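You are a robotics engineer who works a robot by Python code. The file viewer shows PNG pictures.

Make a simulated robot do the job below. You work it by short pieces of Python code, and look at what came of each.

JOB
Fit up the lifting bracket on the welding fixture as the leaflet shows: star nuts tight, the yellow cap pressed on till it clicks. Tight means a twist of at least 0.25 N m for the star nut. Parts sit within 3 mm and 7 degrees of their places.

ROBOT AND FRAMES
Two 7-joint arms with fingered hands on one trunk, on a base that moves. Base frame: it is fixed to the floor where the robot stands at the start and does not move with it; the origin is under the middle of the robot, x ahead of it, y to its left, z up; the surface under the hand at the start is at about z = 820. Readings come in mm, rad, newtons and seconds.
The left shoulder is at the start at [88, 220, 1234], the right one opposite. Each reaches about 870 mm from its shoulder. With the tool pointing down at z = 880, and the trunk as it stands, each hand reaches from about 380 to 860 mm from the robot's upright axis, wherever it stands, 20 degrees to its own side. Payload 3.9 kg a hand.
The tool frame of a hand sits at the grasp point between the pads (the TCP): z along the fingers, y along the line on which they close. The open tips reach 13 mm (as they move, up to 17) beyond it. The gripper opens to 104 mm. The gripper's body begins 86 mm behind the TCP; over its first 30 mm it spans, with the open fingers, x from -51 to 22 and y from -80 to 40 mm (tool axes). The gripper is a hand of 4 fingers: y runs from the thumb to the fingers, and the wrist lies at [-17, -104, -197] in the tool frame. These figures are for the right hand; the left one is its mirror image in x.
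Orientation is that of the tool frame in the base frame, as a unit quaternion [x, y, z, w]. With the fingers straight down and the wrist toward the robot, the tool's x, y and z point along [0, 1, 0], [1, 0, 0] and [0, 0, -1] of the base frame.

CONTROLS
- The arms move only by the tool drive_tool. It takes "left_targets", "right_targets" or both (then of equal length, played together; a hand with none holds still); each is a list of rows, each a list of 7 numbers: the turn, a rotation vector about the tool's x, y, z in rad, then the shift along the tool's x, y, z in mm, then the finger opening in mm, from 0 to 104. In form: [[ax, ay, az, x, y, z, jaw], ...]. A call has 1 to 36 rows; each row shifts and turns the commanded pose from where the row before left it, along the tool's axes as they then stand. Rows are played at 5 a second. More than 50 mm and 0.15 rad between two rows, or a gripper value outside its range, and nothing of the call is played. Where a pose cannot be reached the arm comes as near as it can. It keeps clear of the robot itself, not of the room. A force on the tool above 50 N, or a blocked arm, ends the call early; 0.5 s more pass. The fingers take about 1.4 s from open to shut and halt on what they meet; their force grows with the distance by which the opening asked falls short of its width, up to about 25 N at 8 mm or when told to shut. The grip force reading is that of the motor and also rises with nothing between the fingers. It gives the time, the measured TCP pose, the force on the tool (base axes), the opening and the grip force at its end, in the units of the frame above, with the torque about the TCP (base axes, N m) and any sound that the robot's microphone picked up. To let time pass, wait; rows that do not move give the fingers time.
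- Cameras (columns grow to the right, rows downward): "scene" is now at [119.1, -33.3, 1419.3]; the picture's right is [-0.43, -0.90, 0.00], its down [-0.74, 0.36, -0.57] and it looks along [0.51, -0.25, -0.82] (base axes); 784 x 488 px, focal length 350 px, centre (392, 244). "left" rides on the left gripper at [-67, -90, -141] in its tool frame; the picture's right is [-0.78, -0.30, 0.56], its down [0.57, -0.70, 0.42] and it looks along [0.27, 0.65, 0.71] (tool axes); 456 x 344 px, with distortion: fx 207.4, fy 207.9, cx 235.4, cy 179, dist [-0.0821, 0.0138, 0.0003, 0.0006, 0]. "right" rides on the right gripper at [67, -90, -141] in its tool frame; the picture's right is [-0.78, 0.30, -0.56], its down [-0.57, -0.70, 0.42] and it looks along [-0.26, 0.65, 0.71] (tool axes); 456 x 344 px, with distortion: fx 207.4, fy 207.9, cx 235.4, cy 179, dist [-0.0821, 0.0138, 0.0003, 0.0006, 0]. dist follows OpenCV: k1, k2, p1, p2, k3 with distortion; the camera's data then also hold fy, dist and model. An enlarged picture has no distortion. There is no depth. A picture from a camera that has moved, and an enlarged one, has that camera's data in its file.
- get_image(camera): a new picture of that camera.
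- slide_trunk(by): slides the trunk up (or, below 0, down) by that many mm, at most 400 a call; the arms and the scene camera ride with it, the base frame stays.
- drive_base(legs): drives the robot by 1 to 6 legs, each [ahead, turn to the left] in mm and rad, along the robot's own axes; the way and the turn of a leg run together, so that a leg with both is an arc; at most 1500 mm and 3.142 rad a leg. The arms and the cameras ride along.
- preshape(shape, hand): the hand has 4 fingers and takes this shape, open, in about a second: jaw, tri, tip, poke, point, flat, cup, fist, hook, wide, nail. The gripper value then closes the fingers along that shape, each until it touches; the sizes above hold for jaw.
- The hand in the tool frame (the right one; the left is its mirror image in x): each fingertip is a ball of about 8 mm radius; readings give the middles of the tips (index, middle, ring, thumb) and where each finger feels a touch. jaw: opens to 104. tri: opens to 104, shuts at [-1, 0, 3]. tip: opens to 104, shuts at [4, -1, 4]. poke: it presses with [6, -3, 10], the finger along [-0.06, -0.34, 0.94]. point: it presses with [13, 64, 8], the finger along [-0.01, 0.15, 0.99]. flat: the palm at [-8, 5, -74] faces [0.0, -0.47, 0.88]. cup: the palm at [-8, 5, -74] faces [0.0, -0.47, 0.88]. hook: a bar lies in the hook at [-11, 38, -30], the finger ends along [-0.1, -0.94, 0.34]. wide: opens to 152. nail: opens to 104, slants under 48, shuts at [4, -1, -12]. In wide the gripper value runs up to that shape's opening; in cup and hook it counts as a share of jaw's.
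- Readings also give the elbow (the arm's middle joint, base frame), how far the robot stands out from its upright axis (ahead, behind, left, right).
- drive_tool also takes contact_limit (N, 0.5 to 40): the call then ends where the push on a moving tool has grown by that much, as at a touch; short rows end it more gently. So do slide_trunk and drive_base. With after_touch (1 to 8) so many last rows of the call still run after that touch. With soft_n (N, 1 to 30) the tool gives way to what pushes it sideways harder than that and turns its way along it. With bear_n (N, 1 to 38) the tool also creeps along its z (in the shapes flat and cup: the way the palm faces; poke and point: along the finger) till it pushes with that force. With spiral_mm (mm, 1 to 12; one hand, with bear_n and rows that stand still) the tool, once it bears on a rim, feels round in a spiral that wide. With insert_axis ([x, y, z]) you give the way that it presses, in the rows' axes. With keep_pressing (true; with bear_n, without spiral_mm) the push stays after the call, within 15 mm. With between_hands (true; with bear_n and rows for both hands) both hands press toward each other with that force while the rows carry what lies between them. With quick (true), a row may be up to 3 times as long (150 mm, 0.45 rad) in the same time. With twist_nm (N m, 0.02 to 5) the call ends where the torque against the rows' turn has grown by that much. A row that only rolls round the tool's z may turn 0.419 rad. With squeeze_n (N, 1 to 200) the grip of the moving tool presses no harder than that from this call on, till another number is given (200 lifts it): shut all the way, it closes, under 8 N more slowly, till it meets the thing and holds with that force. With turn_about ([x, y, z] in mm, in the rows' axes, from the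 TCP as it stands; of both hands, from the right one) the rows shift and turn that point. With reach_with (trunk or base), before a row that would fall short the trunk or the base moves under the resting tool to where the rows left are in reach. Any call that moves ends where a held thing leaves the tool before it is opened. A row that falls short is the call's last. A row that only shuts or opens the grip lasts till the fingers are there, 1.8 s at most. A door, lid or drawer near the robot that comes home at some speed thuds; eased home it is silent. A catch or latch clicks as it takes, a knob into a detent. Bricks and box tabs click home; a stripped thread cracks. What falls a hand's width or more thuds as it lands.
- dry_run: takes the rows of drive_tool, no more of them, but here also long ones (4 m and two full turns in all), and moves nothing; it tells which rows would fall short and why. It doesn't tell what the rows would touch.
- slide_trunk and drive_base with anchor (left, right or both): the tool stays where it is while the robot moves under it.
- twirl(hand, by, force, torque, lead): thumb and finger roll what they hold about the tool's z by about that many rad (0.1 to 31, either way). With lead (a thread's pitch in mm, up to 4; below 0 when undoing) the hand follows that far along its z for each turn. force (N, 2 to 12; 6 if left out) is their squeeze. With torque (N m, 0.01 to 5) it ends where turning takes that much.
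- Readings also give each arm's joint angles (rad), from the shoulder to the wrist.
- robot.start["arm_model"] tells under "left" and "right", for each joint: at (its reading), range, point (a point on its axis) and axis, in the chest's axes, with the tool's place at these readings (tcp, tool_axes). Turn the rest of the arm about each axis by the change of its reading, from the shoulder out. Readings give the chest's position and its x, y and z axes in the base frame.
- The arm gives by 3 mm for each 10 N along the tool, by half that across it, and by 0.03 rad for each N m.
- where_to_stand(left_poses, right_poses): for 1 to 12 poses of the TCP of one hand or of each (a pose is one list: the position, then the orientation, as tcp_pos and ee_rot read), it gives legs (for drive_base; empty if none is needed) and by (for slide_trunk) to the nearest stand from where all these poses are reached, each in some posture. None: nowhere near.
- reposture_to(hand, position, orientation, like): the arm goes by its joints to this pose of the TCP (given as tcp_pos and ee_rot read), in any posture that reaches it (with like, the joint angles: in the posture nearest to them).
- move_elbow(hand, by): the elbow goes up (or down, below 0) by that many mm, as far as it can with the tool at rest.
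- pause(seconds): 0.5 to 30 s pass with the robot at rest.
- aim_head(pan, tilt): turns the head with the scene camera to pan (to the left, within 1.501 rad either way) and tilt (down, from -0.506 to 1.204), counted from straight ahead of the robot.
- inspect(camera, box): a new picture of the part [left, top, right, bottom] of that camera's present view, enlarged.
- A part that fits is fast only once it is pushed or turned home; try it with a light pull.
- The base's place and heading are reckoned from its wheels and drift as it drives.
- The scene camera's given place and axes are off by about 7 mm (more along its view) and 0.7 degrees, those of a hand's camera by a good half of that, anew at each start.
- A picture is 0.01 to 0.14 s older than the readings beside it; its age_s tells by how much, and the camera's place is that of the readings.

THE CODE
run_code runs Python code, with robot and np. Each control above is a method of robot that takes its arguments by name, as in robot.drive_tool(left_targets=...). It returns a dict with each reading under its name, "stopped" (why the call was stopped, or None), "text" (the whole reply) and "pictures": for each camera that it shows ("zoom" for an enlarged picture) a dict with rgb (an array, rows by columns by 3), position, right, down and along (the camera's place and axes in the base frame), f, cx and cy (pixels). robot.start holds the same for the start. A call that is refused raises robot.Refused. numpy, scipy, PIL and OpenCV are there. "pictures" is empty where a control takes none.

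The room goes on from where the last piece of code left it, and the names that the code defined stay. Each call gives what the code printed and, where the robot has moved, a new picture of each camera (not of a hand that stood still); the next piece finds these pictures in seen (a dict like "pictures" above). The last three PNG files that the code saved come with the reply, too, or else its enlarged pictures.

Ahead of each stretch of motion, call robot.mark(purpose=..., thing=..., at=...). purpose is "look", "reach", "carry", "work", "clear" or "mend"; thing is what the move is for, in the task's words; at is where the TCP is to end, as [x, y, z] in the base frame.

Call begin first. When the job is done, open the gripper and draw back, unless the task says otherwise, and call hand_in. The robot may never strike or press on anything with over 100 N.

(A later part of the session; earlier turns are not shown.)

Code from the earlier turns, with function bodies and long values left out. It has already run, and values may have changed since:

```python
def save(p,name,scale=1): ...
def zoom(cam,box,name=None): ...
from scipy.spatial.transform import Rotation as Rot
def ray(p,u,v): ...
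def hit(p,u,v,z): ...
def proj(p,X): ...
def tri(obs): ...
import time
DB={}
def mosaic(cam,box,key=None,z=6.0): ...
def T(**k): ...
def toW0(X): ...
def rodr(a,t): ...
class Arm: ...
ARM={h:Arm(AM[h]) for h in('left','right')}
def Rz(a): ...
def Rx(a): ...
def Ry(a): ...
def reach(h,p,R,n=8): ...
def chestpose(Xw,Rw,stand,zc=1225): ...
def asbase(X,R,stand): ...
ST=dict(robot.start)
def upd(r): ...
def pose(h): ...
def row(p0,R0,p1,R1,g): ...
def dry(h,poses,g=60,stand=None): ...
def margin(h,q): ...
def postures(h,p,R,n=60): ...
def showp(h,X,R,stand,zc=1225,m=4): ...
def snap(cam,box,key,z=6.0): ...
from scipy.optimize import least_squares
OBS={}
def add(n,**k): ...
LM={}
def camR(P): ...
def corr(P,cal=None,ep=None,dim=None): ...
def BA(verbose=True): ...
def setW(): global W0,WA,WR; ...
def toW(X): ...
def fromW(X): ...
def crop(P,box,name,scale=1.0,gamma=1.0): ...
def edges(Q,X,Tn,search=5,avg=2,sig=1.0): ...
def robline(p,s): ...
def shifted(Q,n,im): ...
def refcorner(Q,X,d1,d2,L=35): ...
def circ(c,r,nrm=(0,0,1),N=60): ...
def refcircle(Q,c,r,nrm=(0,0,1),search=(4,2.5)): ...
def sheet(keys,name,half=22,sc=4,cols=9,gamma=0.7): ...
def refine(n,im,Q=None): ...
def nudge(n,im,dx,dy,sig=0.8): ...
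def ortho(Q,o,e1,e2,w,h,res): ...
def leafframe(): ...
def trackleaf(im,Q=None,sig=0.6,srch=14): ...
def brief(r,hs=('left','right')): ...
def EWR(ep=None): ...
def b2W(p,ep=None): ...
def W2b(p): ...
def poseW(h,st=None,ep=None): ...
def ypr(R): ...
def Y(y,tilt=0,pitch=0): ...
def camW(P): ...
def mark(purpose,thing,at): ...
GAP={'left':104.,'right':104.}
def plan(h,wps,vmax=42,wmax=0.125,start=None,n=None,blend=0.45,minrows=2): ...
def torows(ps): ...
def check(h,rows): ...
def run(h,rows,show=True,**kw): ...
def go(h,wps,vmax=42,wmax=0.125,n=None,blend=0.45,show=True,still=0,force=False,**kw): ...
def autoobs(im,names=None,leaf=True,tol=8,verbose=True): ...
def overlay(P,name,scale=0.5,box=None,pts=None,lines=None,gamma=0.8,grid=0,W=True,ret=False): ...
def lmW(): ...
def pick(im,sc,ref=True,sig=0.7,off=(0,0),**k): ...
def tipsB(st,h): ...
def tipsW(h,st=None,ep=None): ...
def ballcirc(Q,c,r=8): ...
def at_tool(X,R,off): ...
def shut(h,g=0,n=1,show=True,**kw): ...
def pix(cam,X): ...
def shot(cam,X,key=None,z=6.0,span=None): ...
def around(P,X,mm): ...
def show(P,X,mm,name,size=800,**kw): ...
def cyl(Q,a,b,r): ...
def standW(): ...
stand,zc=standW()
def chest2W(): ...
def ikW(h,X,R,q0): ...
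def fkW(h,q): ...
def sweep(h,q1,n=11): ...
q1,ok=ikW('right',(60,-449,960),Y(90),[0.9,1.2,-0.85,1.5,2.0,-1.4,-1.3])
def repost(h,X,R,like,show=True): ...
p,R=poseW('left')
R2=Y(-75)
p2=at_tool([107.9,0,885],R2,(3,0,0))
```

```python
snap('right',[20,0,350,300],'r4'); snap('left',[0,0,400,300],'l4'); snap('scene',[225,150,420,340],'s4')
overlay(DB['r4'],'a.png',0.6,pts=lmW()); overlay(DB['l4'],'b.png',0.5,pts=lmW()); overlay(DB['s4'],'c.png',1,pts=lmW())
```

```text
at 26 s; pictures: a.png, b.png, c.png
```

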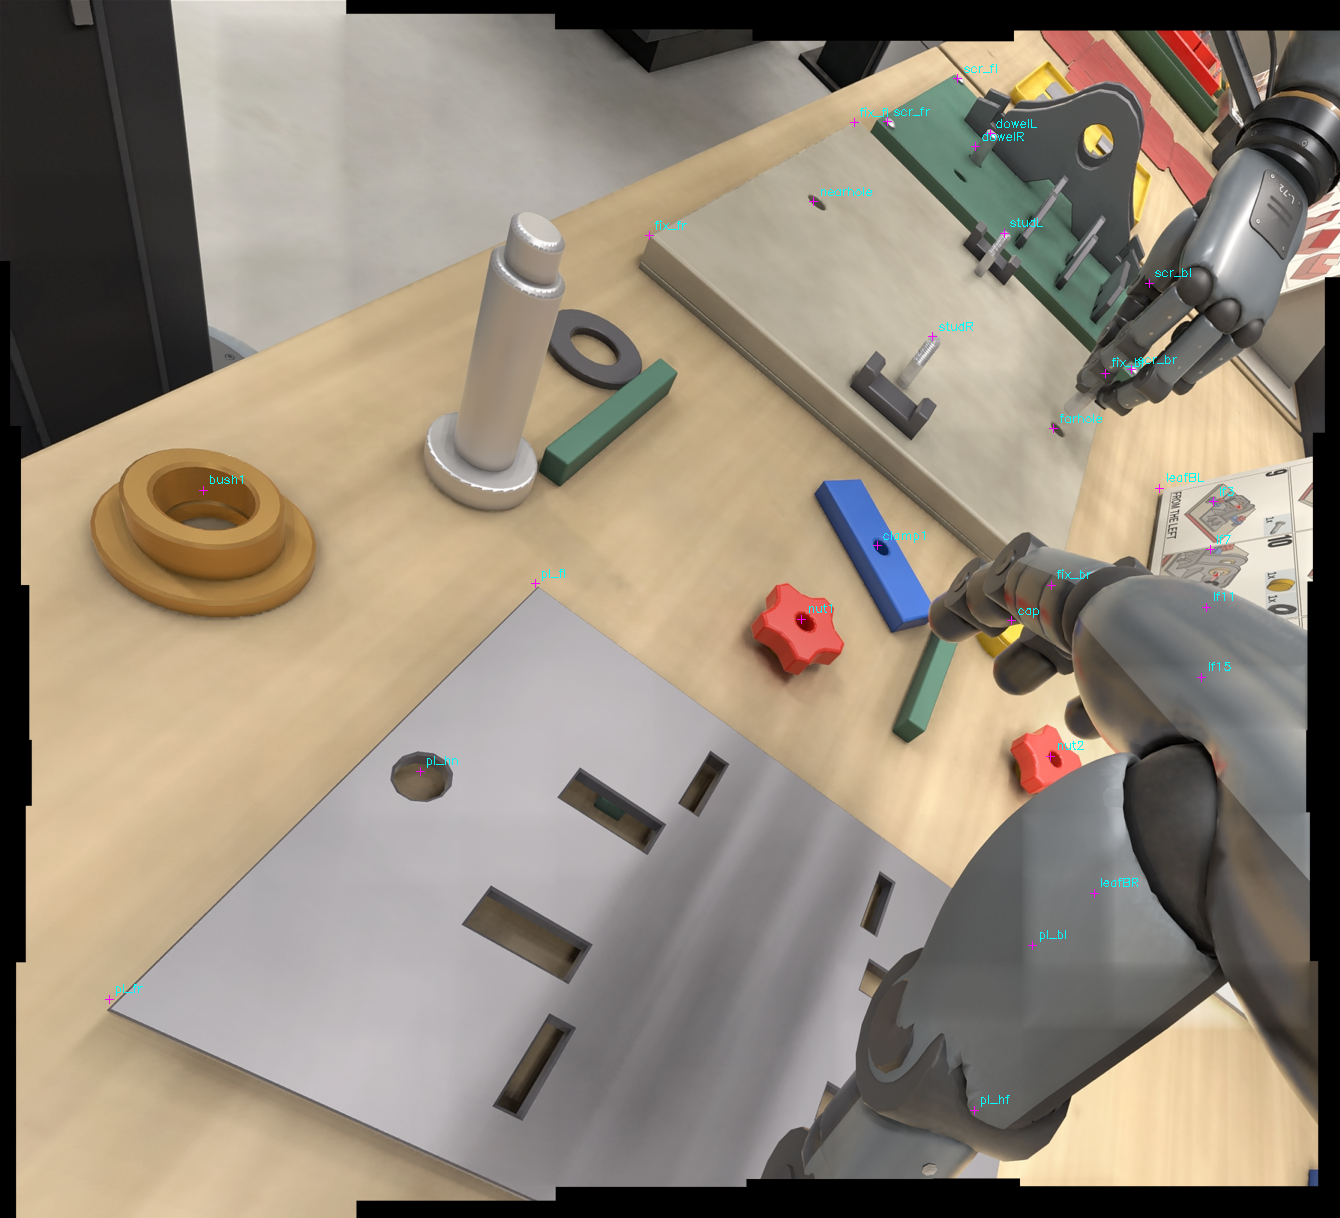

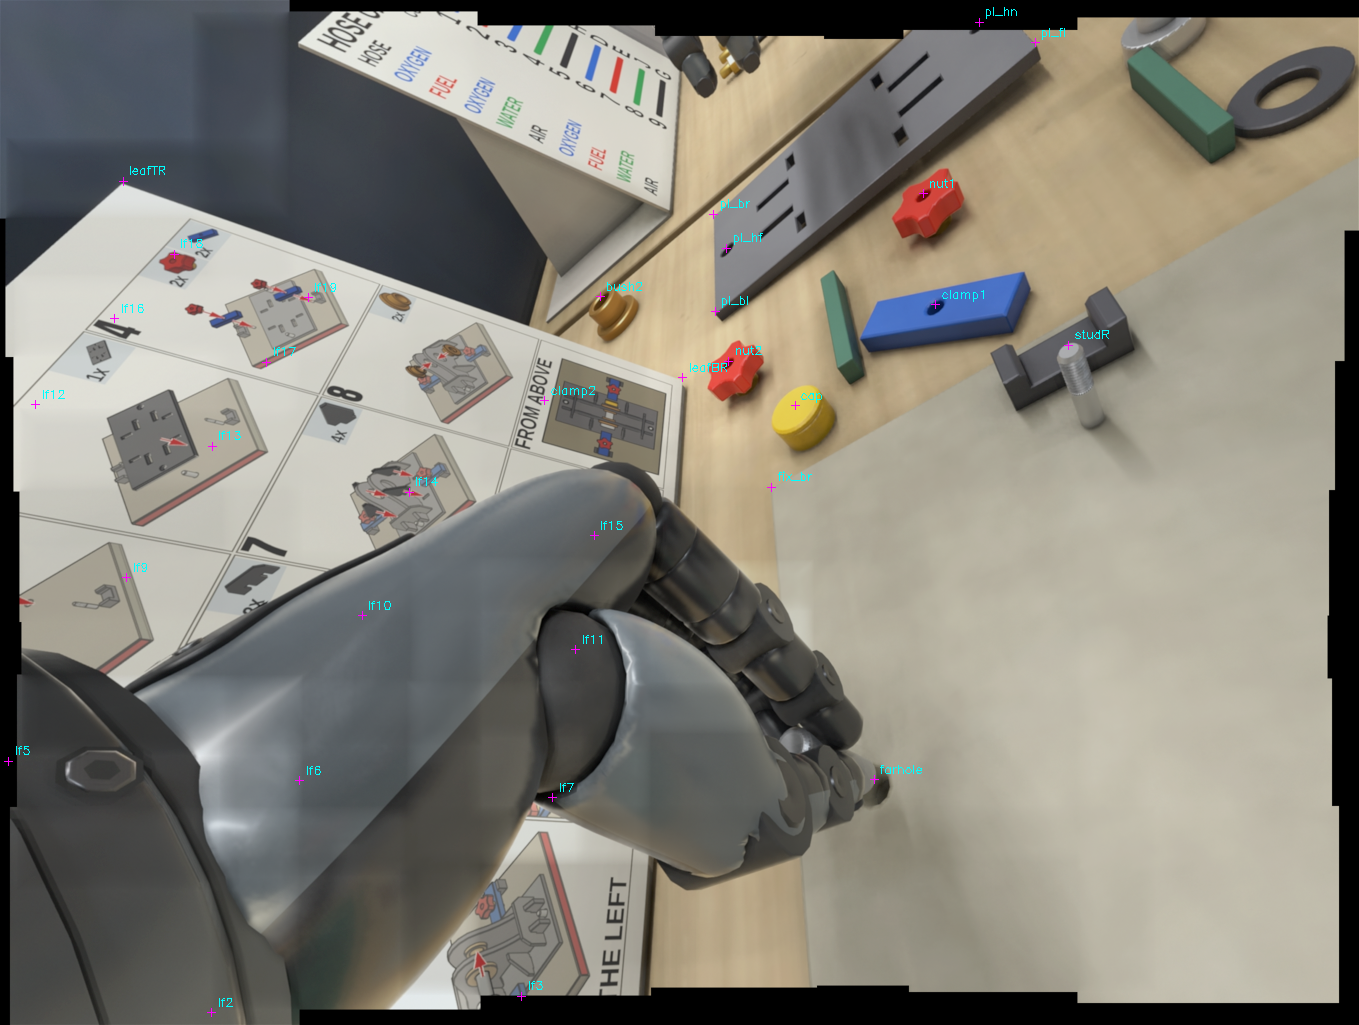

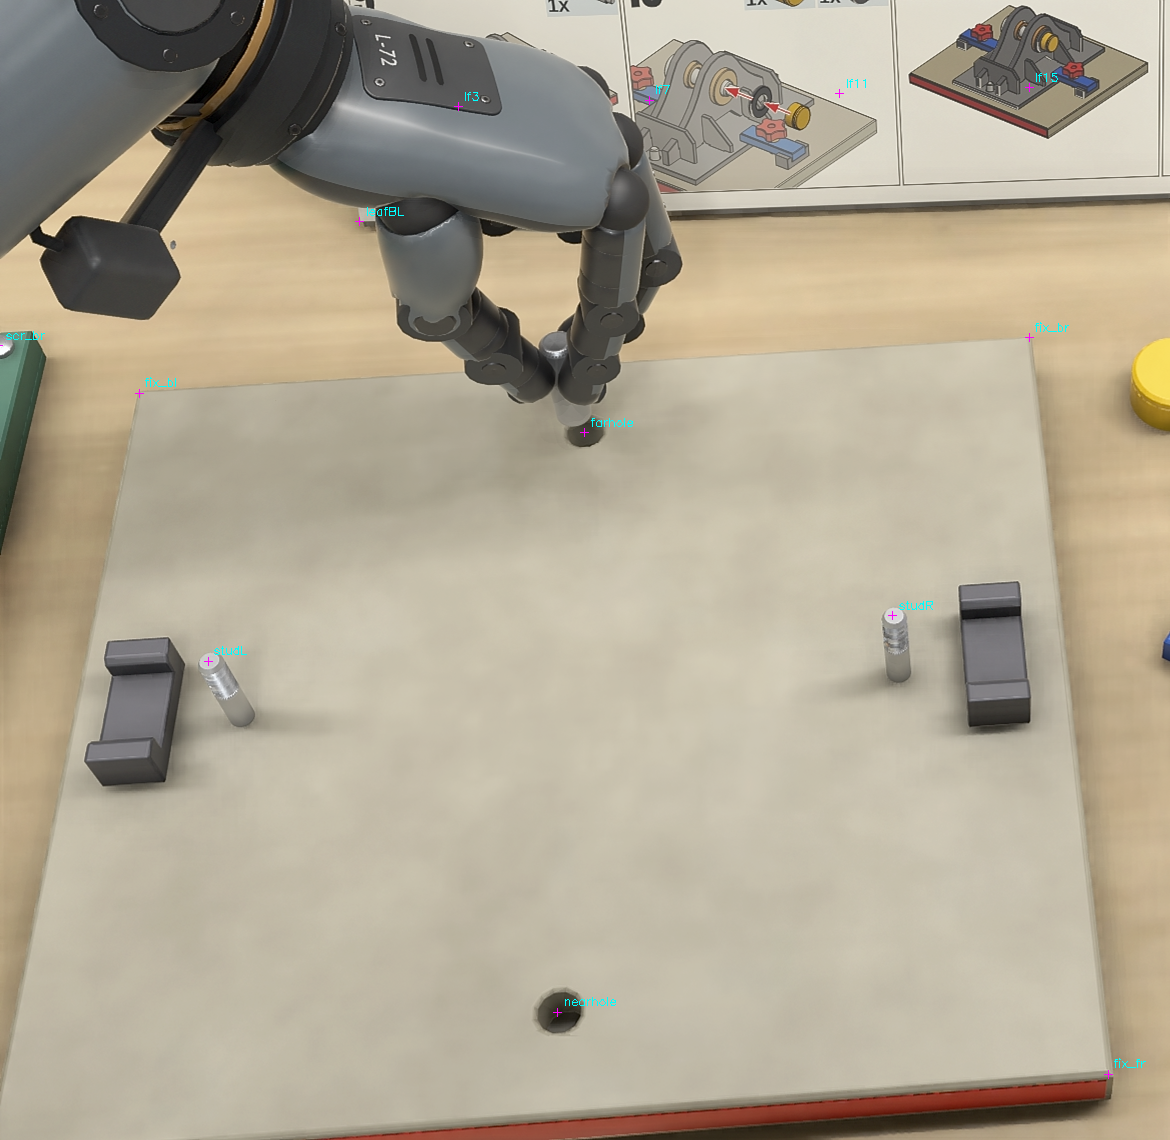

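```python
pick('r4',0.6,farhole=(1057,429),nearhole=(817,202),studR=(936,339),clamp1=(881,547),nut1=(805,622),nut2=(1054,759),pl_hn=(422,776),scr_fr=(890,122))
pick('r4',0.6,pl_fl=(538,588),pl_fr=(111,1009),leafBL=(1163,489))
pick('l4',0.5,studR=(1071,349),clamp1=(935,306),nut1=(925,197),nut2=(730,364),leafTR=(124,184),leafBR=(684,379),pl_bl=(716,313),pl_br=(714,216),pl_fl=(1036,46))
for im,ns in(('r4',('pl_fl','pl_fr')),('l4',('leafTR','pl_bl','pl_br'))):
    for n in ns:
        p_,_,_=refine(n,im); print(n,p_-OBS[(n,im)][:2])
        if np.linalg.norm(p_-OBS[(n,im)][:2])<4: OBS[(n,im)]=np.r_[p_,1.0]
autoobs('s4',names=['nearhole','studL','studR'])
BA(False); print(trackleaf('r4'),trackleaf('l4'))
pr=BA(); setW()
for n in('farhole','nearhole','studL','studR','dowelL','scr_fr','pl_hf','pl_hn','pl_fl','pl_fr','pl_bl','pl_br'): print(n,toW(LM[n]))
p,R=poseW('left'); print(p)
for k,nm in(('s4','a.png'),('r4','b.png'),('l4','c.png')):
    P=DB[k]; show(P,p-[0,0,20],40,nm,gamma=0.7,lines=[ballcirc(camW(P),c) for c in tipsW('left')[[0,1,3]]],pts={'h':toW(LM['farhole'])})
```

```text
farhole [0.73 1.59] r 6.08 e 0.28 False
nearhole [-0.08  1.11] r 6.03 e 0.27 False
studR [ 0.91 -1.29] r 2.93 e 0.08 True
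clamp1 [0.38 1.37] r 4.56 e 0.05 True
nut1 [0.29 0.35] r 4.43 e 0.22 True
nut2 [1.99 0.63] r 4.37 e 0.13 True
pl_hn [0.75 0.88] r 7.41 e 0.46 True
scr_fr [0.34 1.53] r 4.74 e 0.25 True
studR [-4.53  3.06] r 3.03 e 0.03 True
clamp1 [0.93 3.82] r 4.48 e 0.26 True
nut1 [-3.19 -2.05] r 4.28 e 0.27 True
nut2 [-3.41  0.02] r 4.25 e 0.26 True
pl_fl [ 0.92 -0.3 ]
pl_fr [-0.18 -0.34]
leafTR [-3.44 -1.21]
pl_bl [-1.19  2.98]
pl_br [-0.19  1.55]
nearhole [1.63 0.51] r 6.39 e 0.23 True
studL [0.96 0.12] r 2.95 e 0.03 True
studR [ 1.25 -0.01] r 2.94 e 0.02 True
leaf 2
2 7
scene [-4.55  0.91 -2.51 -4.31 -4.2   1.32] +- [0.63 1.31 1.86 0.88 0.96 0.95]
left [-1.18 -1.72  4.78 -5.19  6.41 -3.03] +- [1.23 0.99 1.59 0.93 0.87 0.86]
right [-0.58 -2.68  3.33  2.46 -3.17  1.03] +- [1.23 0.98 1.6  0.96 0.93 0.91]
{0: array([-1.79, -0.45,  4.49])}
l0 8 rms 0.48 worst fix_bl 0.8 [ 0.31 -0.03  0.1  -0.01  0.71  0.12]
l1 29 rms 1.15 worst clamp1 4.3 [-0.08  0.03 -0.25  0.15  0.37  0.67]
l2 12 rms 0.44 worst leafBL 1.2 [-0.21  0.23 -0.1  -1.35 -0.32 -0.3 ]
l4 16 rms 1.14 worst leafBR 4.0 [-0.02 -0.26  0.28  0.76 -0.42 -0.67]
r0 28 rms 2.03 worst cap 8.2 [-0.06 -0.2  -0.28  0.34  0.45 -0.35]
r1 16 rms 1.10 worst bush2 2.8 [ 0.13 -0.06 -0.08  0.07  0.16  0.77]
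r4 13 rms 0.81 worst farhole 2.0 [-0.08  0.23  0.43 -0.25 -0.85 -0.31]
s0 49 rms 0.61 worst bush2 2.4 [-0.01 -0.09 -0.04 -0.03 -0.22 -0.61]
s1 46 rms 1.00 worst fix_fr 3.4 [0.04 0.09 0.01 0.09 0.22 0.39]
s2 1 rms 0.04 worst dowelR 0.0 [ 0.    0.02 -0.   -0.15  0.03 -0.1 ]
s4 5 rms 0.22 worst nearhole 0.4 [-0.06 -0.01  0.02  0.02 -0.11  0.33]
sd farhole [0.38 0.38 2.18]
farhole [107.85  -0.   836.43]
nearhole [-107.85    0.    836.42]
studL [ -0.02 104.9  871.32]
studR [   0.07 -104.86  871.31]
dowelL [-59.92 314.64 858.46]
scr_fr [-125.96  213.7   835.33]
pl_hf [ 170.11 -448.42  825.76]
pl_hn [ -45.59 -448.96  836.84]
pl_fl [ -59.31 -374.68  837.44]
pl_fr [ -58.95 -523.5   837.48]
pl_bl [ 183.1  -373.71  825.31]
pl_br [ 183.26 -522.64  825.45]
[101.61   1.47 885.2 ]
at 26 s; pictures: a.png, b.png, c.png
```

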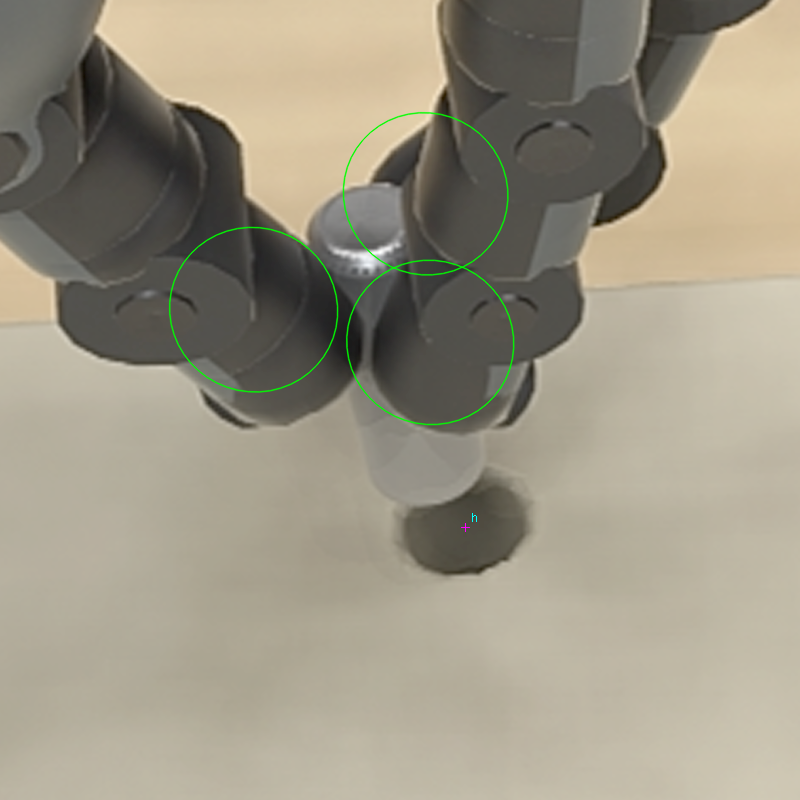

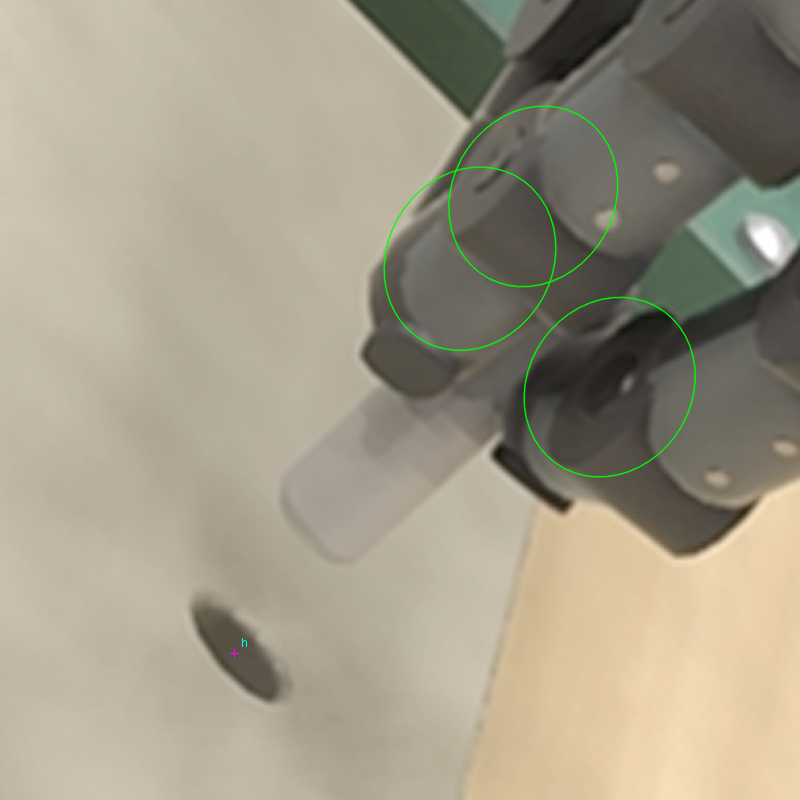

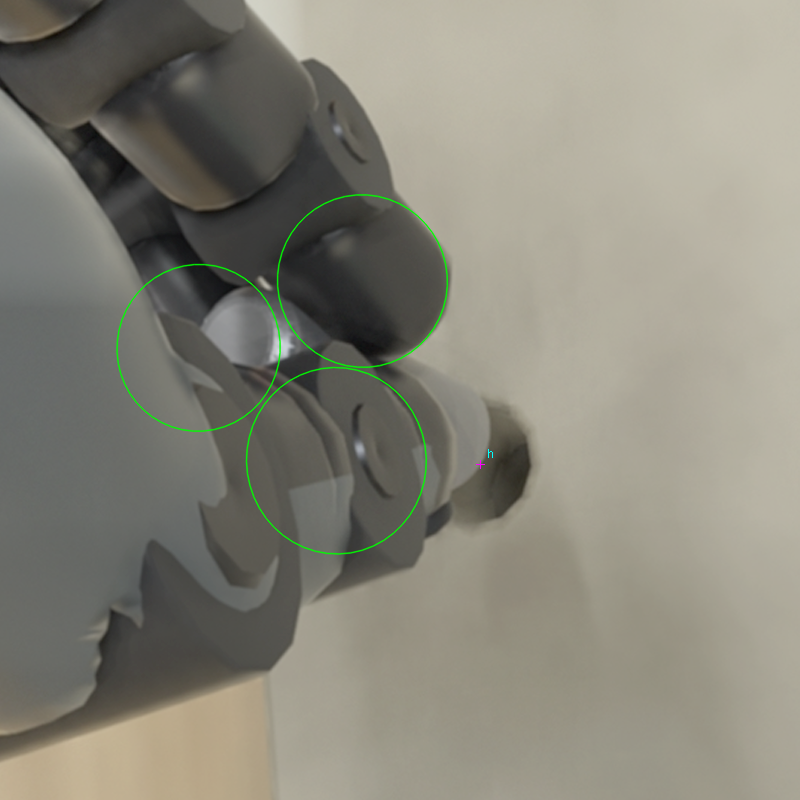

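```python
VIEW={}
def show(P,X,mm,name,size=800,**kw):
    b=around(P,X,mm); sc=size/(b[2]-b[0]); VIEW[name[0]]=(P,b,sc); return overlay(P,name,sc,b,**kw)
def vp(v,pts):
    P,b,sc=VIEW[v]; return P,np.array(pts,float).reshape(-1,2)/sc+b[:2]
def vtri(**k):
    return tri([(camW(vp(v,uv)[0]),*vp(v,uv)[1][0]) for v,uv in k.items()])
def vhit(v,uv,z): P,q=vp(v,uv); return hit(camW(P),*q[0],z)
def segdist(pts,lines):
    A=np.concatenate([L[:-1] for L in lines]);B=np.concatenate([L[1:] for L in lines]); d=B-A
    t=np.clip(((pts[:,None]-A)*d).sum(2)/((d*d).sum(1)+1e-12),0,1); e=pts[:,None]-(A+t[...,None]*d); n=np.linalg.norm(e,axis=2); k=n.argmin(1); i=np.arange(len(pts))
    return n[i,k]*np.sign(d[k,0]*e[i,k,1]-d[k,1]*e[i,k,0])
def fitpts(model,x0,picks,prior=None):
    data=[(camW(vp(v,pts)[0]),vp(v,pts)[1]) for v,pts in picks.items()]
    def f(x):
        out=[segdist(pt,[proj(Q,np.array(L)) for L in model(x,Q)]) for Q,pt in data]
        if prior: out.append(np.atleast_1d(prior(x)))
        return np.concatenate(out)
    so=least_squares(f,np.array(x0,float),loss='soft_l1',f_scale=1.0,diff_step=None,x_scale='jac')
    print('rms px %.2f'%np.sqrt((so.fun**2).mean())); return so.x
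def redraw(model,x,views,**kw):
    for v in views:
        P,b,sc=VIEW[v]; overlay(P,v+'.png',sc,b,lines=model(x,camW(P)),**kw)
for k,nm in(('s4','a.png'),('r4','b.png'),('l4','c.png')): show(DB[k],p-[0,0,20],40,nm,gamma=0.7)
top=vtri(a=(364,224),c=(245,335)); bot=vtri(a=(424,462),b=(318,523)); print(top,bot)
def dowel(x,Q):
    a,b=x[:3],x[3:6]; n=(b-a)/np.linalg.norm(b-a); c=cyl(Q,a+1.5*n,b-1.5*n,6)
    return c+cyl(Q,a,b,4.5)[:2]
x=fitpts(dowel,np.r_[top[0],bot[0]],dict(a=[(308,238),(318,207),(360,185),(355,400),(366,465),(385,495),(420,505),(460,495),(484,460),(484,440)],
 b=[(362,403),(325,437),(290,469),(280,495),(300,540),(340,563),(375,547),(430,498),(485,448)],c=[(202,328),(215,305),(245,287),(410,360),(465,388),(488,420),(480,465)]))
print(x,np.linalg.norm(x[:3]-x[3:]),(x[:3]-x[3:])/np.linalg.norm(x[:3]-x[3:]),'tool',R.T@(x[:3]-p),R.T@(x[3:]-p)); redraw(dowel,x,'abc')
```

```text
(array([103.77,   0.83, 889.43]), array([0.11, 0.11])) (array([104.72,   1.6 , 851.18]), array([0.13, 0.13]))
rms px 0.70
[104.54   0.54 889.1  105.01   1.36 849.87] 39.23432222661785 [-0.01 -0.02  1.  ] tool [ 2.61  1.65 -3.89] [ 3.12  1.06 35.34]
at 26 s; pictures: a.png, b.png, c.png
```

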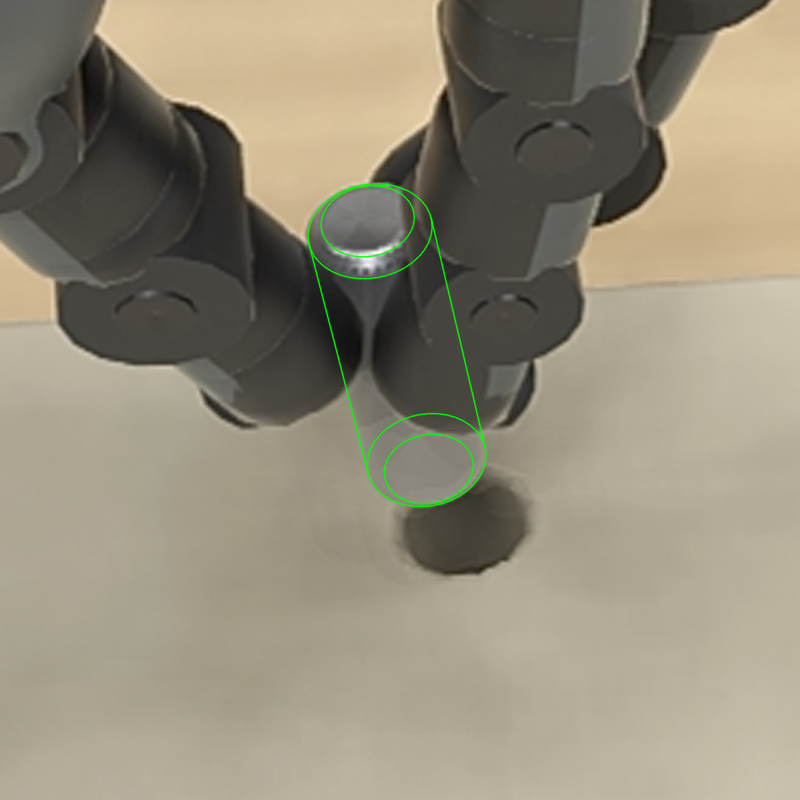

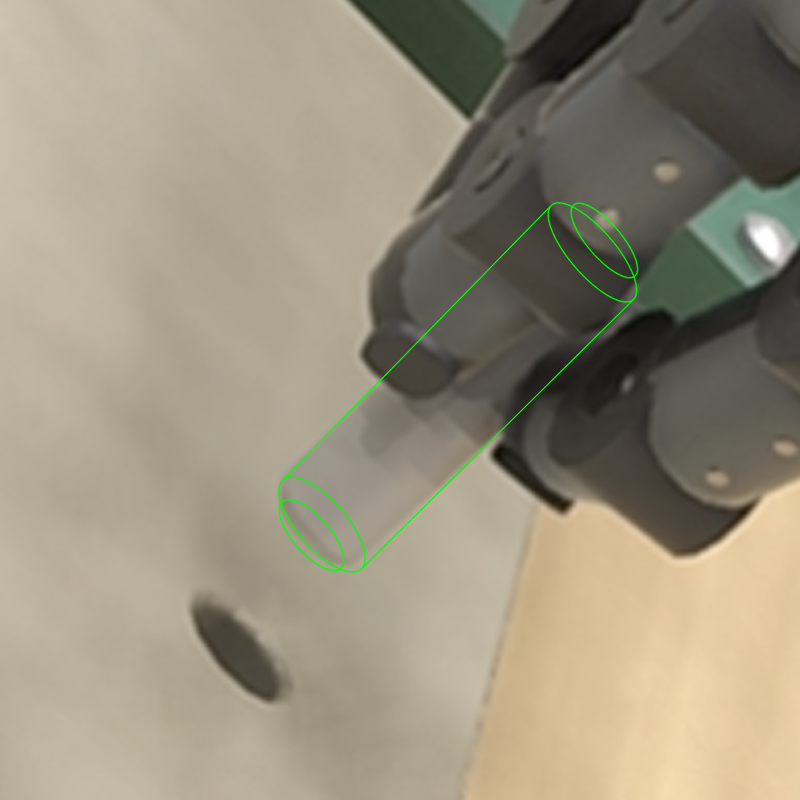

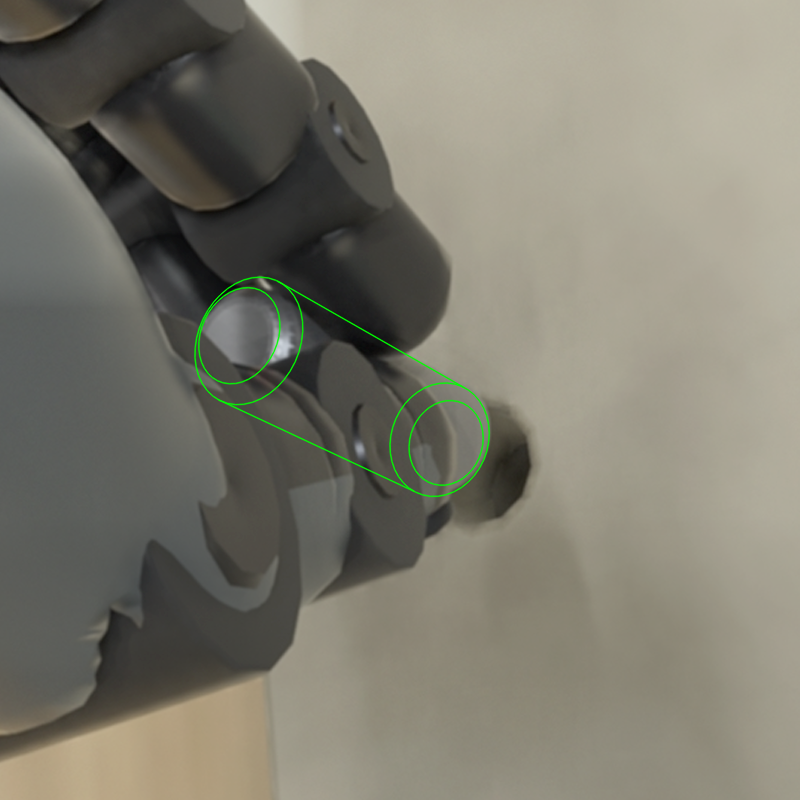

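```python
p,R=poseW('left'); h=toW(LM['farhole']); dxy=np.r_[h[:2]-x[3:5],0]
r=go('left',[(p+dxy+[0,0,-8],None)],vmax=6)
print('wanted',p+dxy)
p1,_=poseW('left'); e=(p+dxy-p1)*[1,1,0]
r=go('left',[(p1+e+[0,0,-3],None),(p1+e+[0,0,-26],None)],vmax=4,contact_limit=5)
```

```text
t 27.1 stopped: None
left W [105.56  -1.63 877.9 ] yaw/tilt [-74.89   0.23  -0.1 ] F [ 0.4   0.36 -0.5 ] T [-0.02  0.06  0.04] gap 1.0 grip 10.4
   tips [[-7.5, 4.2, 4.1], [11.1, 8.0, 3.9], [30.1, -3.7, -63.9], [0.2, -11.2, 1.7]] q [0.541, 0.794, -0.56, 1.719, 1.316, -1.183, -0.613]
   >> left_touch: [[-2.0, 2.6, 4.4], [7.3, 4.0, 3.9], -, [0.6, -4.5, 3.0]]
   >> left joints allow a turn about the tool's z of: [2.618, -2.793]
wanted [104.45   0.11 885.2 ]
t 29.4 stopped: stopped in row 9 (left hand): the force on the tool changed by as much as was asked; the commanded pose now lies on the row's line, as far along as the tool got
left W [105.05   0.85 855.5 ] yaw/tilt [-75.01   0.22   0.13] F [-0.05 -2.69  0.3 ] T [-0.03 -0.04  0.05] gap 1.4 grip 13.4
   tips [[-7.5, 4.2, 4.1], [11.1, 8.0, 3.9], [30.1, -3.7, -63.9], [0.2, -11.2, 1.7]] q [0.52, 0.778, -0.576, 1.688, 1.304, -1.152, -0.646]
   >> left_touch: [[-1.9, 3.4, 4.6], [8.0, 5.2, 5.4], -, [1.0, -5.1, 2.0]]
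   >> left joints allow a turn about the tool's z of: [2.618, -2.793]
   >> stopped in row 9 (left hand): the force on the tool changed by as much as was asked; the commanded pose now lies on the row's line, as far along as the tool got
at 29 s; pictures: scene, left
```

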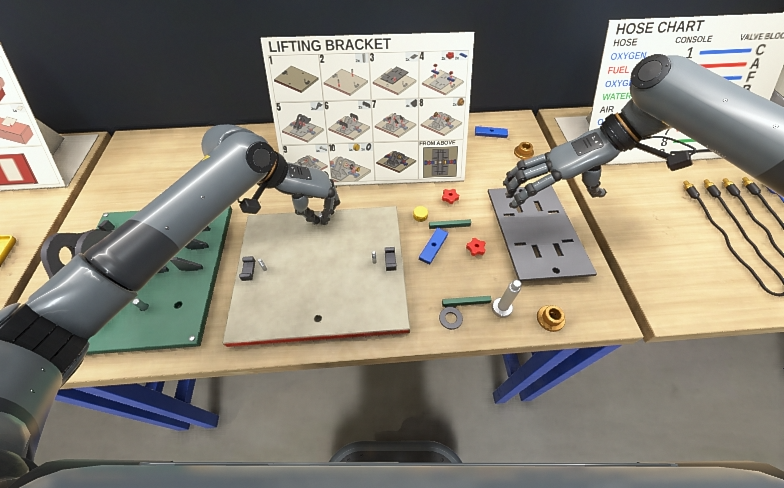

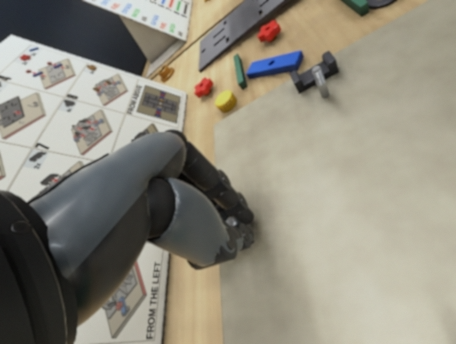

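```python
import re,ast
def cmdpose(h,far=150):
    tips=np.array(ST[h+'_fingertips']); A=[];B=[]
    for d in [(far+.17,.33,-20.5),(-far+.5,.67,-20.17),(.83,far+.0,-20.83),(.33,-far+.5,-20.33),(.67,.17,-far+.0),(0,.83,-20.67)]:
        t=robot.dry_run(**{h+'_targets':[[0,0,0,*map(float,d),float(GAP[h])]]})['text']
        m=re.search(h+r' fingertips at the last pose[^:]*: (\[\[.*?\]\])',t); B.append(np.array(ast.literal_eval(m.group(1)))); A.append(tips+d)
    A=np.concatenate(A);B=np.concatenate(B); R=Rot.align_vectors(B-B.mean(0),A-A.mean(0))[0].as_matrix(); p=B.mean(0)-R@A.mean(0)
    return b2W(p),EWR().T@R
t0=time.time(); pc,Rc=cmdpose('left'); p,R=poseW('left'); print(pc,p-pc,ypr(Rc),ypr(R),time.time()-t0)
mark('clear','dowel',(105,0,900))
r=shut('left',26,squeeze_n=15)
pc,Rc=cmdpose('left'); p,R=poseW('left'); print(pc,p-pc,ypr(Rc),ypr(R))
```

```text
[104.84   0.61 856.05] [ 0.21  0.25 -0.55] [-74.84   0.13  -0.04] [-75.01   0.22   0.13] 1.1239955425262451
t 31.5 stopped: None
left W [106.02   0.26 856.7 ] yaw/tilt [-74.78   0.23   0.01] F [-0.47 -0.18  0.8 ] T [-0.05 -0.02  0.01] gap 25.7 grip 0.0
   tips [[-9.0, 20.8, 4.1], [11.4, 20.8, 4.2], [29.9, -6.6, -53.4], [0.4, -20.7, 2.5]] q [0.52, 0.777, -0.578, 1.686, 1.302, -1.152, -0.646]
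   >> left_mean force: [-0.74, -0.49, 0.5]
   >> right_mean force: [-0.04, -0.02, -0.02]
   >> left joints allow a turn about the tool's z of: [2.618, -2.793]
[104.68   0.48 856.2 ] [ 1.34 -0.22  0.5 ] [-74.89   0.11  -0.07] [-74.78   0.23   0.01]
at 32 s; pictures: scene, left
```

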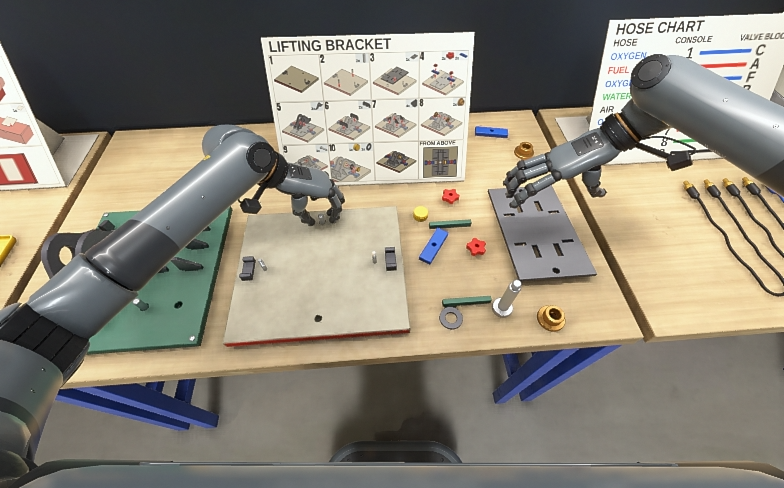

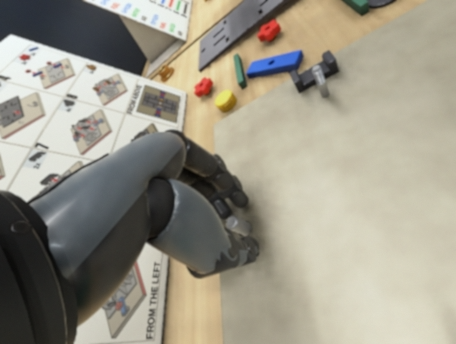

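```python
for k in('s1','l2','s3'): print(k,DB[k]['st']['right_tcp_pos'],DB[k]['st']['right_ee_rot'],DB[k]['st']['chest position'],DB[k]['position'] if k[0]=='s' else '')
for st in(DB['r4']['st'],ST): print(st['right_tcp_pos'],st['right_ee_rot'],st['chest position'])
print(DB['s2']['position'],DB['s4']['position'],DB['r4']['position'],robot.get_image(camera='right')['pictures']['right']['position'])
pc,Rc=cmdpose('right'); print(pc,poseW('right')[0]-pc,ypr(Rc),ypr(poseW('right')[1]))
for k in('l2','l3','l4','r4','r1','l1'):
    P=DB[k]; h=P['cam']; st=P['st']; R=Rot.from_quat(st[h+'_ee_rot']).as_matrix(); print(k,R.T@(P['position']-st[h+'_tcp_pos']),(R.T@camR(P)).T.ravel().round(4).tolist())
```

```text
s1 [215.4, -714.1, 1037.7] [0.844, 0.536, 0.0, 0.001] [-6.5, -157.3, 1224.6] [ 107.7 -212.2 1419.3]
l2 [215.2, -713.9, 1037.9] [0.844, 0.536, 0.0, 0.001] [-6.7, -157.1, 1224.6] 
s3 [215.3, -714.2, 1037.7] [0.844, 0.536, 0.0, 0.001] [-6.6, -157.4, 1224.6] [ 107.5 -212.3 1419.4]
[379.0, -669.2, 919.6] [0.182, 0.983, -0.001, 0.0] [-5.5, -158.2, 1221.8]
[379.0, -669.1, 919.7] [0.182, 0.983, -0.001, 0.0] [-5.5, -158.0, 1221.8]
[ 107.4 -211.9 1419.4] [ 107.8 -212.4 1416.4] [ 283.9 -728.5 1062. ] [ 283.9 -728.4 1062.1]
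[  59.82 -449.55  919.97] [ 0.09 -0.32 -0.27] [89.81 -0.06  0.15] [89.74 -0.02  0.11]
l2 [ -67.4   -89.4  -141.19] [-0.7752, -0.2944, 0.5587, 0.573, -0.6998, 0.4265, 0.2655, 0.6508, 0.7113]
l3 [ -66.02  -91.03 -141.41] [-0.7749, -0.2956, 0.5588, 0.5731, -0.7015, 0.4237, 0.2667, 0.6485, 0.713]
l4 [ -66.54  -88.95 -140.97] [-0.775, -0.2968, 0.5579, 0.5739, -0.7002, 0.4247, 0.2646, 0.6493, 0.713]
r4 [  67.51  -89.7  -142.25] [-0.7749, 0.2974, -0.5578, -0.5736, -0.7017, 0.4226, -0.2657, 0.6473, 0.7144]
r1 [  69.02  -89.82 -141.93] [-0.7763, 0.2977, -0.5556, -0.5723, -0.7024, 0.4232, -0.2641, 0.6466, 0.7157]
l1 [ -65.6   -89.22 -140.38] [-0.7742, -0.2979, 0.5583, 0.5742, -0.7015, 0.4221, 0.266, 0.6475, 0.7142]
at 32 s; pictures: scene
```

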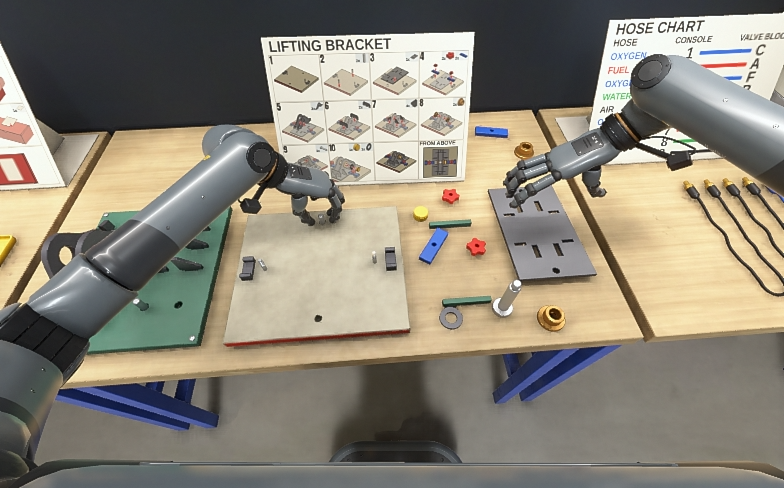

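```python
SAMP={'left':[],'right':[]}
def sample(h):
    P=robot.get_image(camera=h)['pictures'][h]; pc,Rc=cmdpose(h)
    o=b2W(P['position']); Rw=EWR().T@camR(P); SAMP[h].append((Rc.T@(o-pc),Rc.T@Rw,Rc.T@(poseW(h)[0]-pc)))
    print(h,'cam in cmd frame',SAMP[h][-1][0],SAMP[h][-1][1].T.ravel().round(4).tolist(),'reading-cmd',SAMP[h][-1][2])
sample('left'); sample('right')
def plan_from_cmd(h): return cmdpose(h)
def go(h,wps,vmax=42,wmax=0.125,n=None,blend=0.45,show=True,still=0,force=False,start=None,**kw):
    rows=torows(plan(h,wps,vmax,wmax,n=n,blend=blend,start=cmdpose(h) if start is None else start)); rows+=[[0]*6+[rows[-1][6]]]*still
    ok,t=check(h,rows)
    if not ok and not force: raise RuntimeError('NOT MOVED: '+t)
    return run(h,rows,show,**kw)
p,R=cmdpose('left'); R2=Y(-30); d=toW(LM['dowelL']); p2=at_tool([d[0],d[1],855],R2,(2.5,0.3,0))
mark('reach','dowel',p2)
r=go('left',[(p+[0,0,60],None),(p2+[0,0,70],R2,32),(p2+[0,0,22],None)],vmax=40)
sample('left')
P=shot('scene',p2,'s5'); P2=shot('left',p2,'l5',span=(120,100))
show(P,p2,60,'a.png',pts={'d':d},lines=[ballcirc(camW(P),c) for c in tipsW('left')[[0,1,3]]],gamma=0.6); show(P2,p2,45,'b.png',pts={'d':d},gamma=0.6)
P=shot('scene',(108,0,850),'s5b'); show(P,(108,0,845),30,'c.png',lines=cyl(camW(P),(107.85,0,837.4),(107.85,0,857),6))
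```

```text
left cam in cmd frame [ -66.99  -89.91 -139.33] [-0.7746, -0.2969, 0.5585, 0.5736, -0.7018, 0.4224, 0.2666, 0.6476, 0.7139] reading-cmd [ 1.24  0.56 -0.49]
right cam in cmd frame [  67.42  -90.03 -141.97] [-0.7755, 0.2964, -0.5575, -0.5726, -0.7022, 0.4232, -0.2661, 0.6473, 0.7142] reading-cmd [-0.09 -0.32  0.27]
t 34.7 stopped: None
left W [-61.71 313.36 876.4 ] yaw/tilt [-30.23  -0.14   0.29] F [ 0.11 -0.28 -0.1 ] T [-0.03 -0.   -0.02] gap 30.4 grip 0.1
   tips [[-9.5, 23.4, 3.8], [11.1, 24.0, 4.0], [29.9, -6.6, -53.4], [0.0, -24.8, 3.1]] q [-0.642, 1.005, 0.389, 2.133, 1.337, -0.965, -0.424]
   >> left joints allow a turn about the tool's z of: [3.142, -2.967]
left cam in cmd frame [ -66.27  -89.9  -140.86] [-0.776, -0.3015, 0.554, 0.5749, -0.6993, 0.4248, 0.2594, 0.6481, 0.716] reading-cmd [ 0.28 -0.63  1.32]
at 35 s; pictures: scene, left, a.png, b.png, c.png
```

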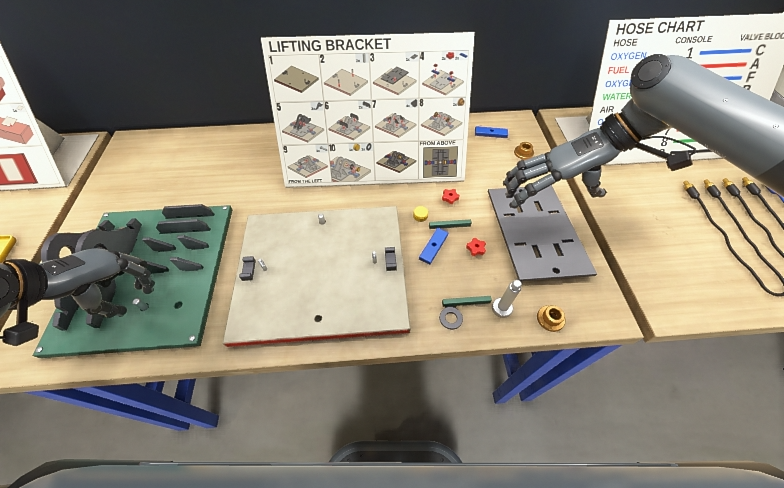

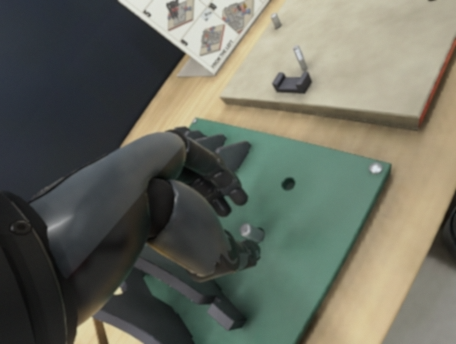

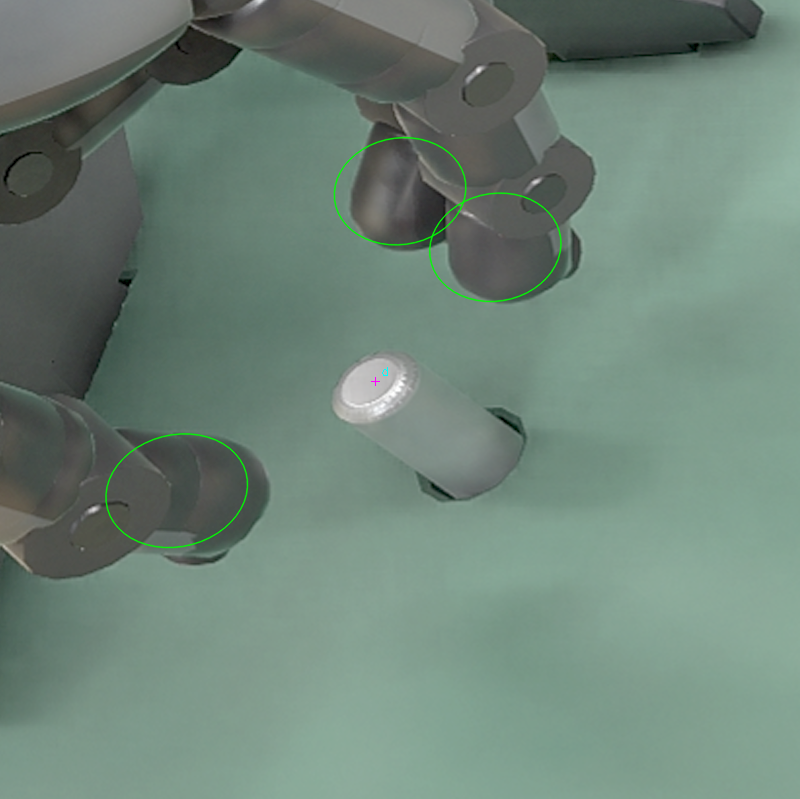

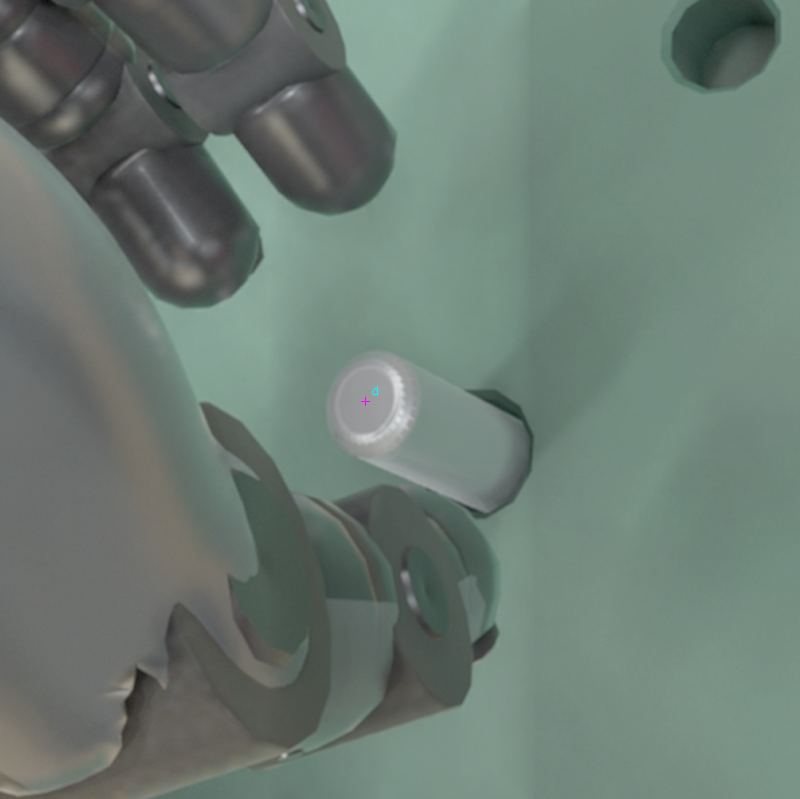

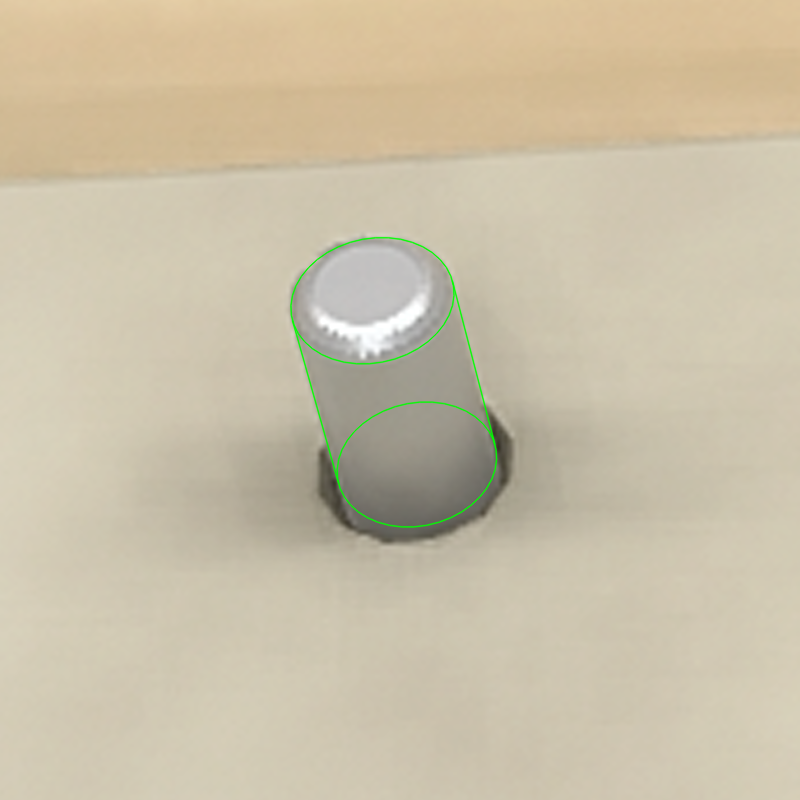

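```python
r=go('left',[(p2,None)],vmax=12,show=False)
r=shut('left',0,squeeze_n=15)
def circum(t):
    t=np.array(t)[[0,1,3],:2]; A=2*(t[1:]-t[0]); b=(t[1:]**2).sum(1)-(t[0]**2).sum(); c=np.linalg.solve(A,b); return c,np.linalg.norm(t[0]-c)
print(circum(ST['left_fingertips']))
assert circum(ST['left_fingertips'])[1]>10.5
R3=Y(-75); p3=at_tool([-107.85,0,881],R3,(2.6,0.3,0))
mark('carry','dowel',p3-[0,0,26])
r=go('left',[(p2+[0,0,25],None),(p2+[0,0,68],None),(p3+[0,0,42],R3),(p3,None)],vmax=36)
sample('left'); p,R=cmdpose('left')
for c,k,nm in(('scene','s6','a.png'),('right','r6','b.png'),('left','l6','c.png')):
    P=shot(c,p-[0,0,20],k,span=None if c!='left' else (100,90)); show(P,p-[0,0,20],40,nm,gamma=0.7,lines=dowel(np.r_[p+R@[2.6,.3,-3.5],p+R@[2.6,.3,34.5]],camW(P)),pts={'h':toW(LM['nearhole'])})
```

```text
t 37.2 stopped: None
left W [-61.94 313.38 854.7 ] yaw/tilt [-30.23  -0.03   0.25] F [-0.41  0.81  0.1 ] T [ 0.01 -0.01  0.01] gap 4.2 grip 10.1
   tips [[-7.1, 5.4, 3.0], [11.0, 10.1, 3.3], [30.4, -7.2, -56.0], [-0.5, -9.3, 1.7]] q [-0.623, 0.991, 0.33, 2.103, 1.306, -0.929, -0.442]
   >> left_mean force: [-0.14, 0.14, -0.08]
   >> left_touch: [[-1.9, 3.8, 2.8], [8.0, 6.8, 3.0], -, [0.4, -2.7, 3.1]]
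   >> right_mean force: [0.11, -0.13, -0.15]
   >> left joints allow a turn about the tool's z of: [3.142, -4.538]
(array([3.61, 1.37]), np.float64(11.437112619838256))
t 41.5 stopped: None
left W [-112.1    -0.26  880.7 ] yaw/tilt [-75.01  -0.01   0.11] F [-0.16  0.15  0.  ] T [-0.02  0.02  0.  ] gap 3.3 grip 14.7
   tips [[-6.2, 3.6, 2.1], [11.0, 10.1, 3.3], [30.0, -4.1, -64.6], [0.3, -8.4, 1.8]] q [-0.255, 0.199, -0.218, 2.447, 0.689, -1.719, -0.756]
   >> left_touch: [[-1.6, 3.8, 3.8], [7.6, 6.4, 3.2], -, [1.9, -2.7, 2.8]]
   >> left joints allow a turn about the tool's z of: [3.665, -0.524]
left cam in cmd frame [ -65.88  -90.62 -140.49] [-0.7749, -0.2991, 0.5568, 0.5743, -0.7013, 0.4224, 0.2642, 0.6471, 0.7152] reading-cmd [-0.91 -0.7   0.02]
at 42 s; pictures: scene, left, a.png, b.png, c.png
```

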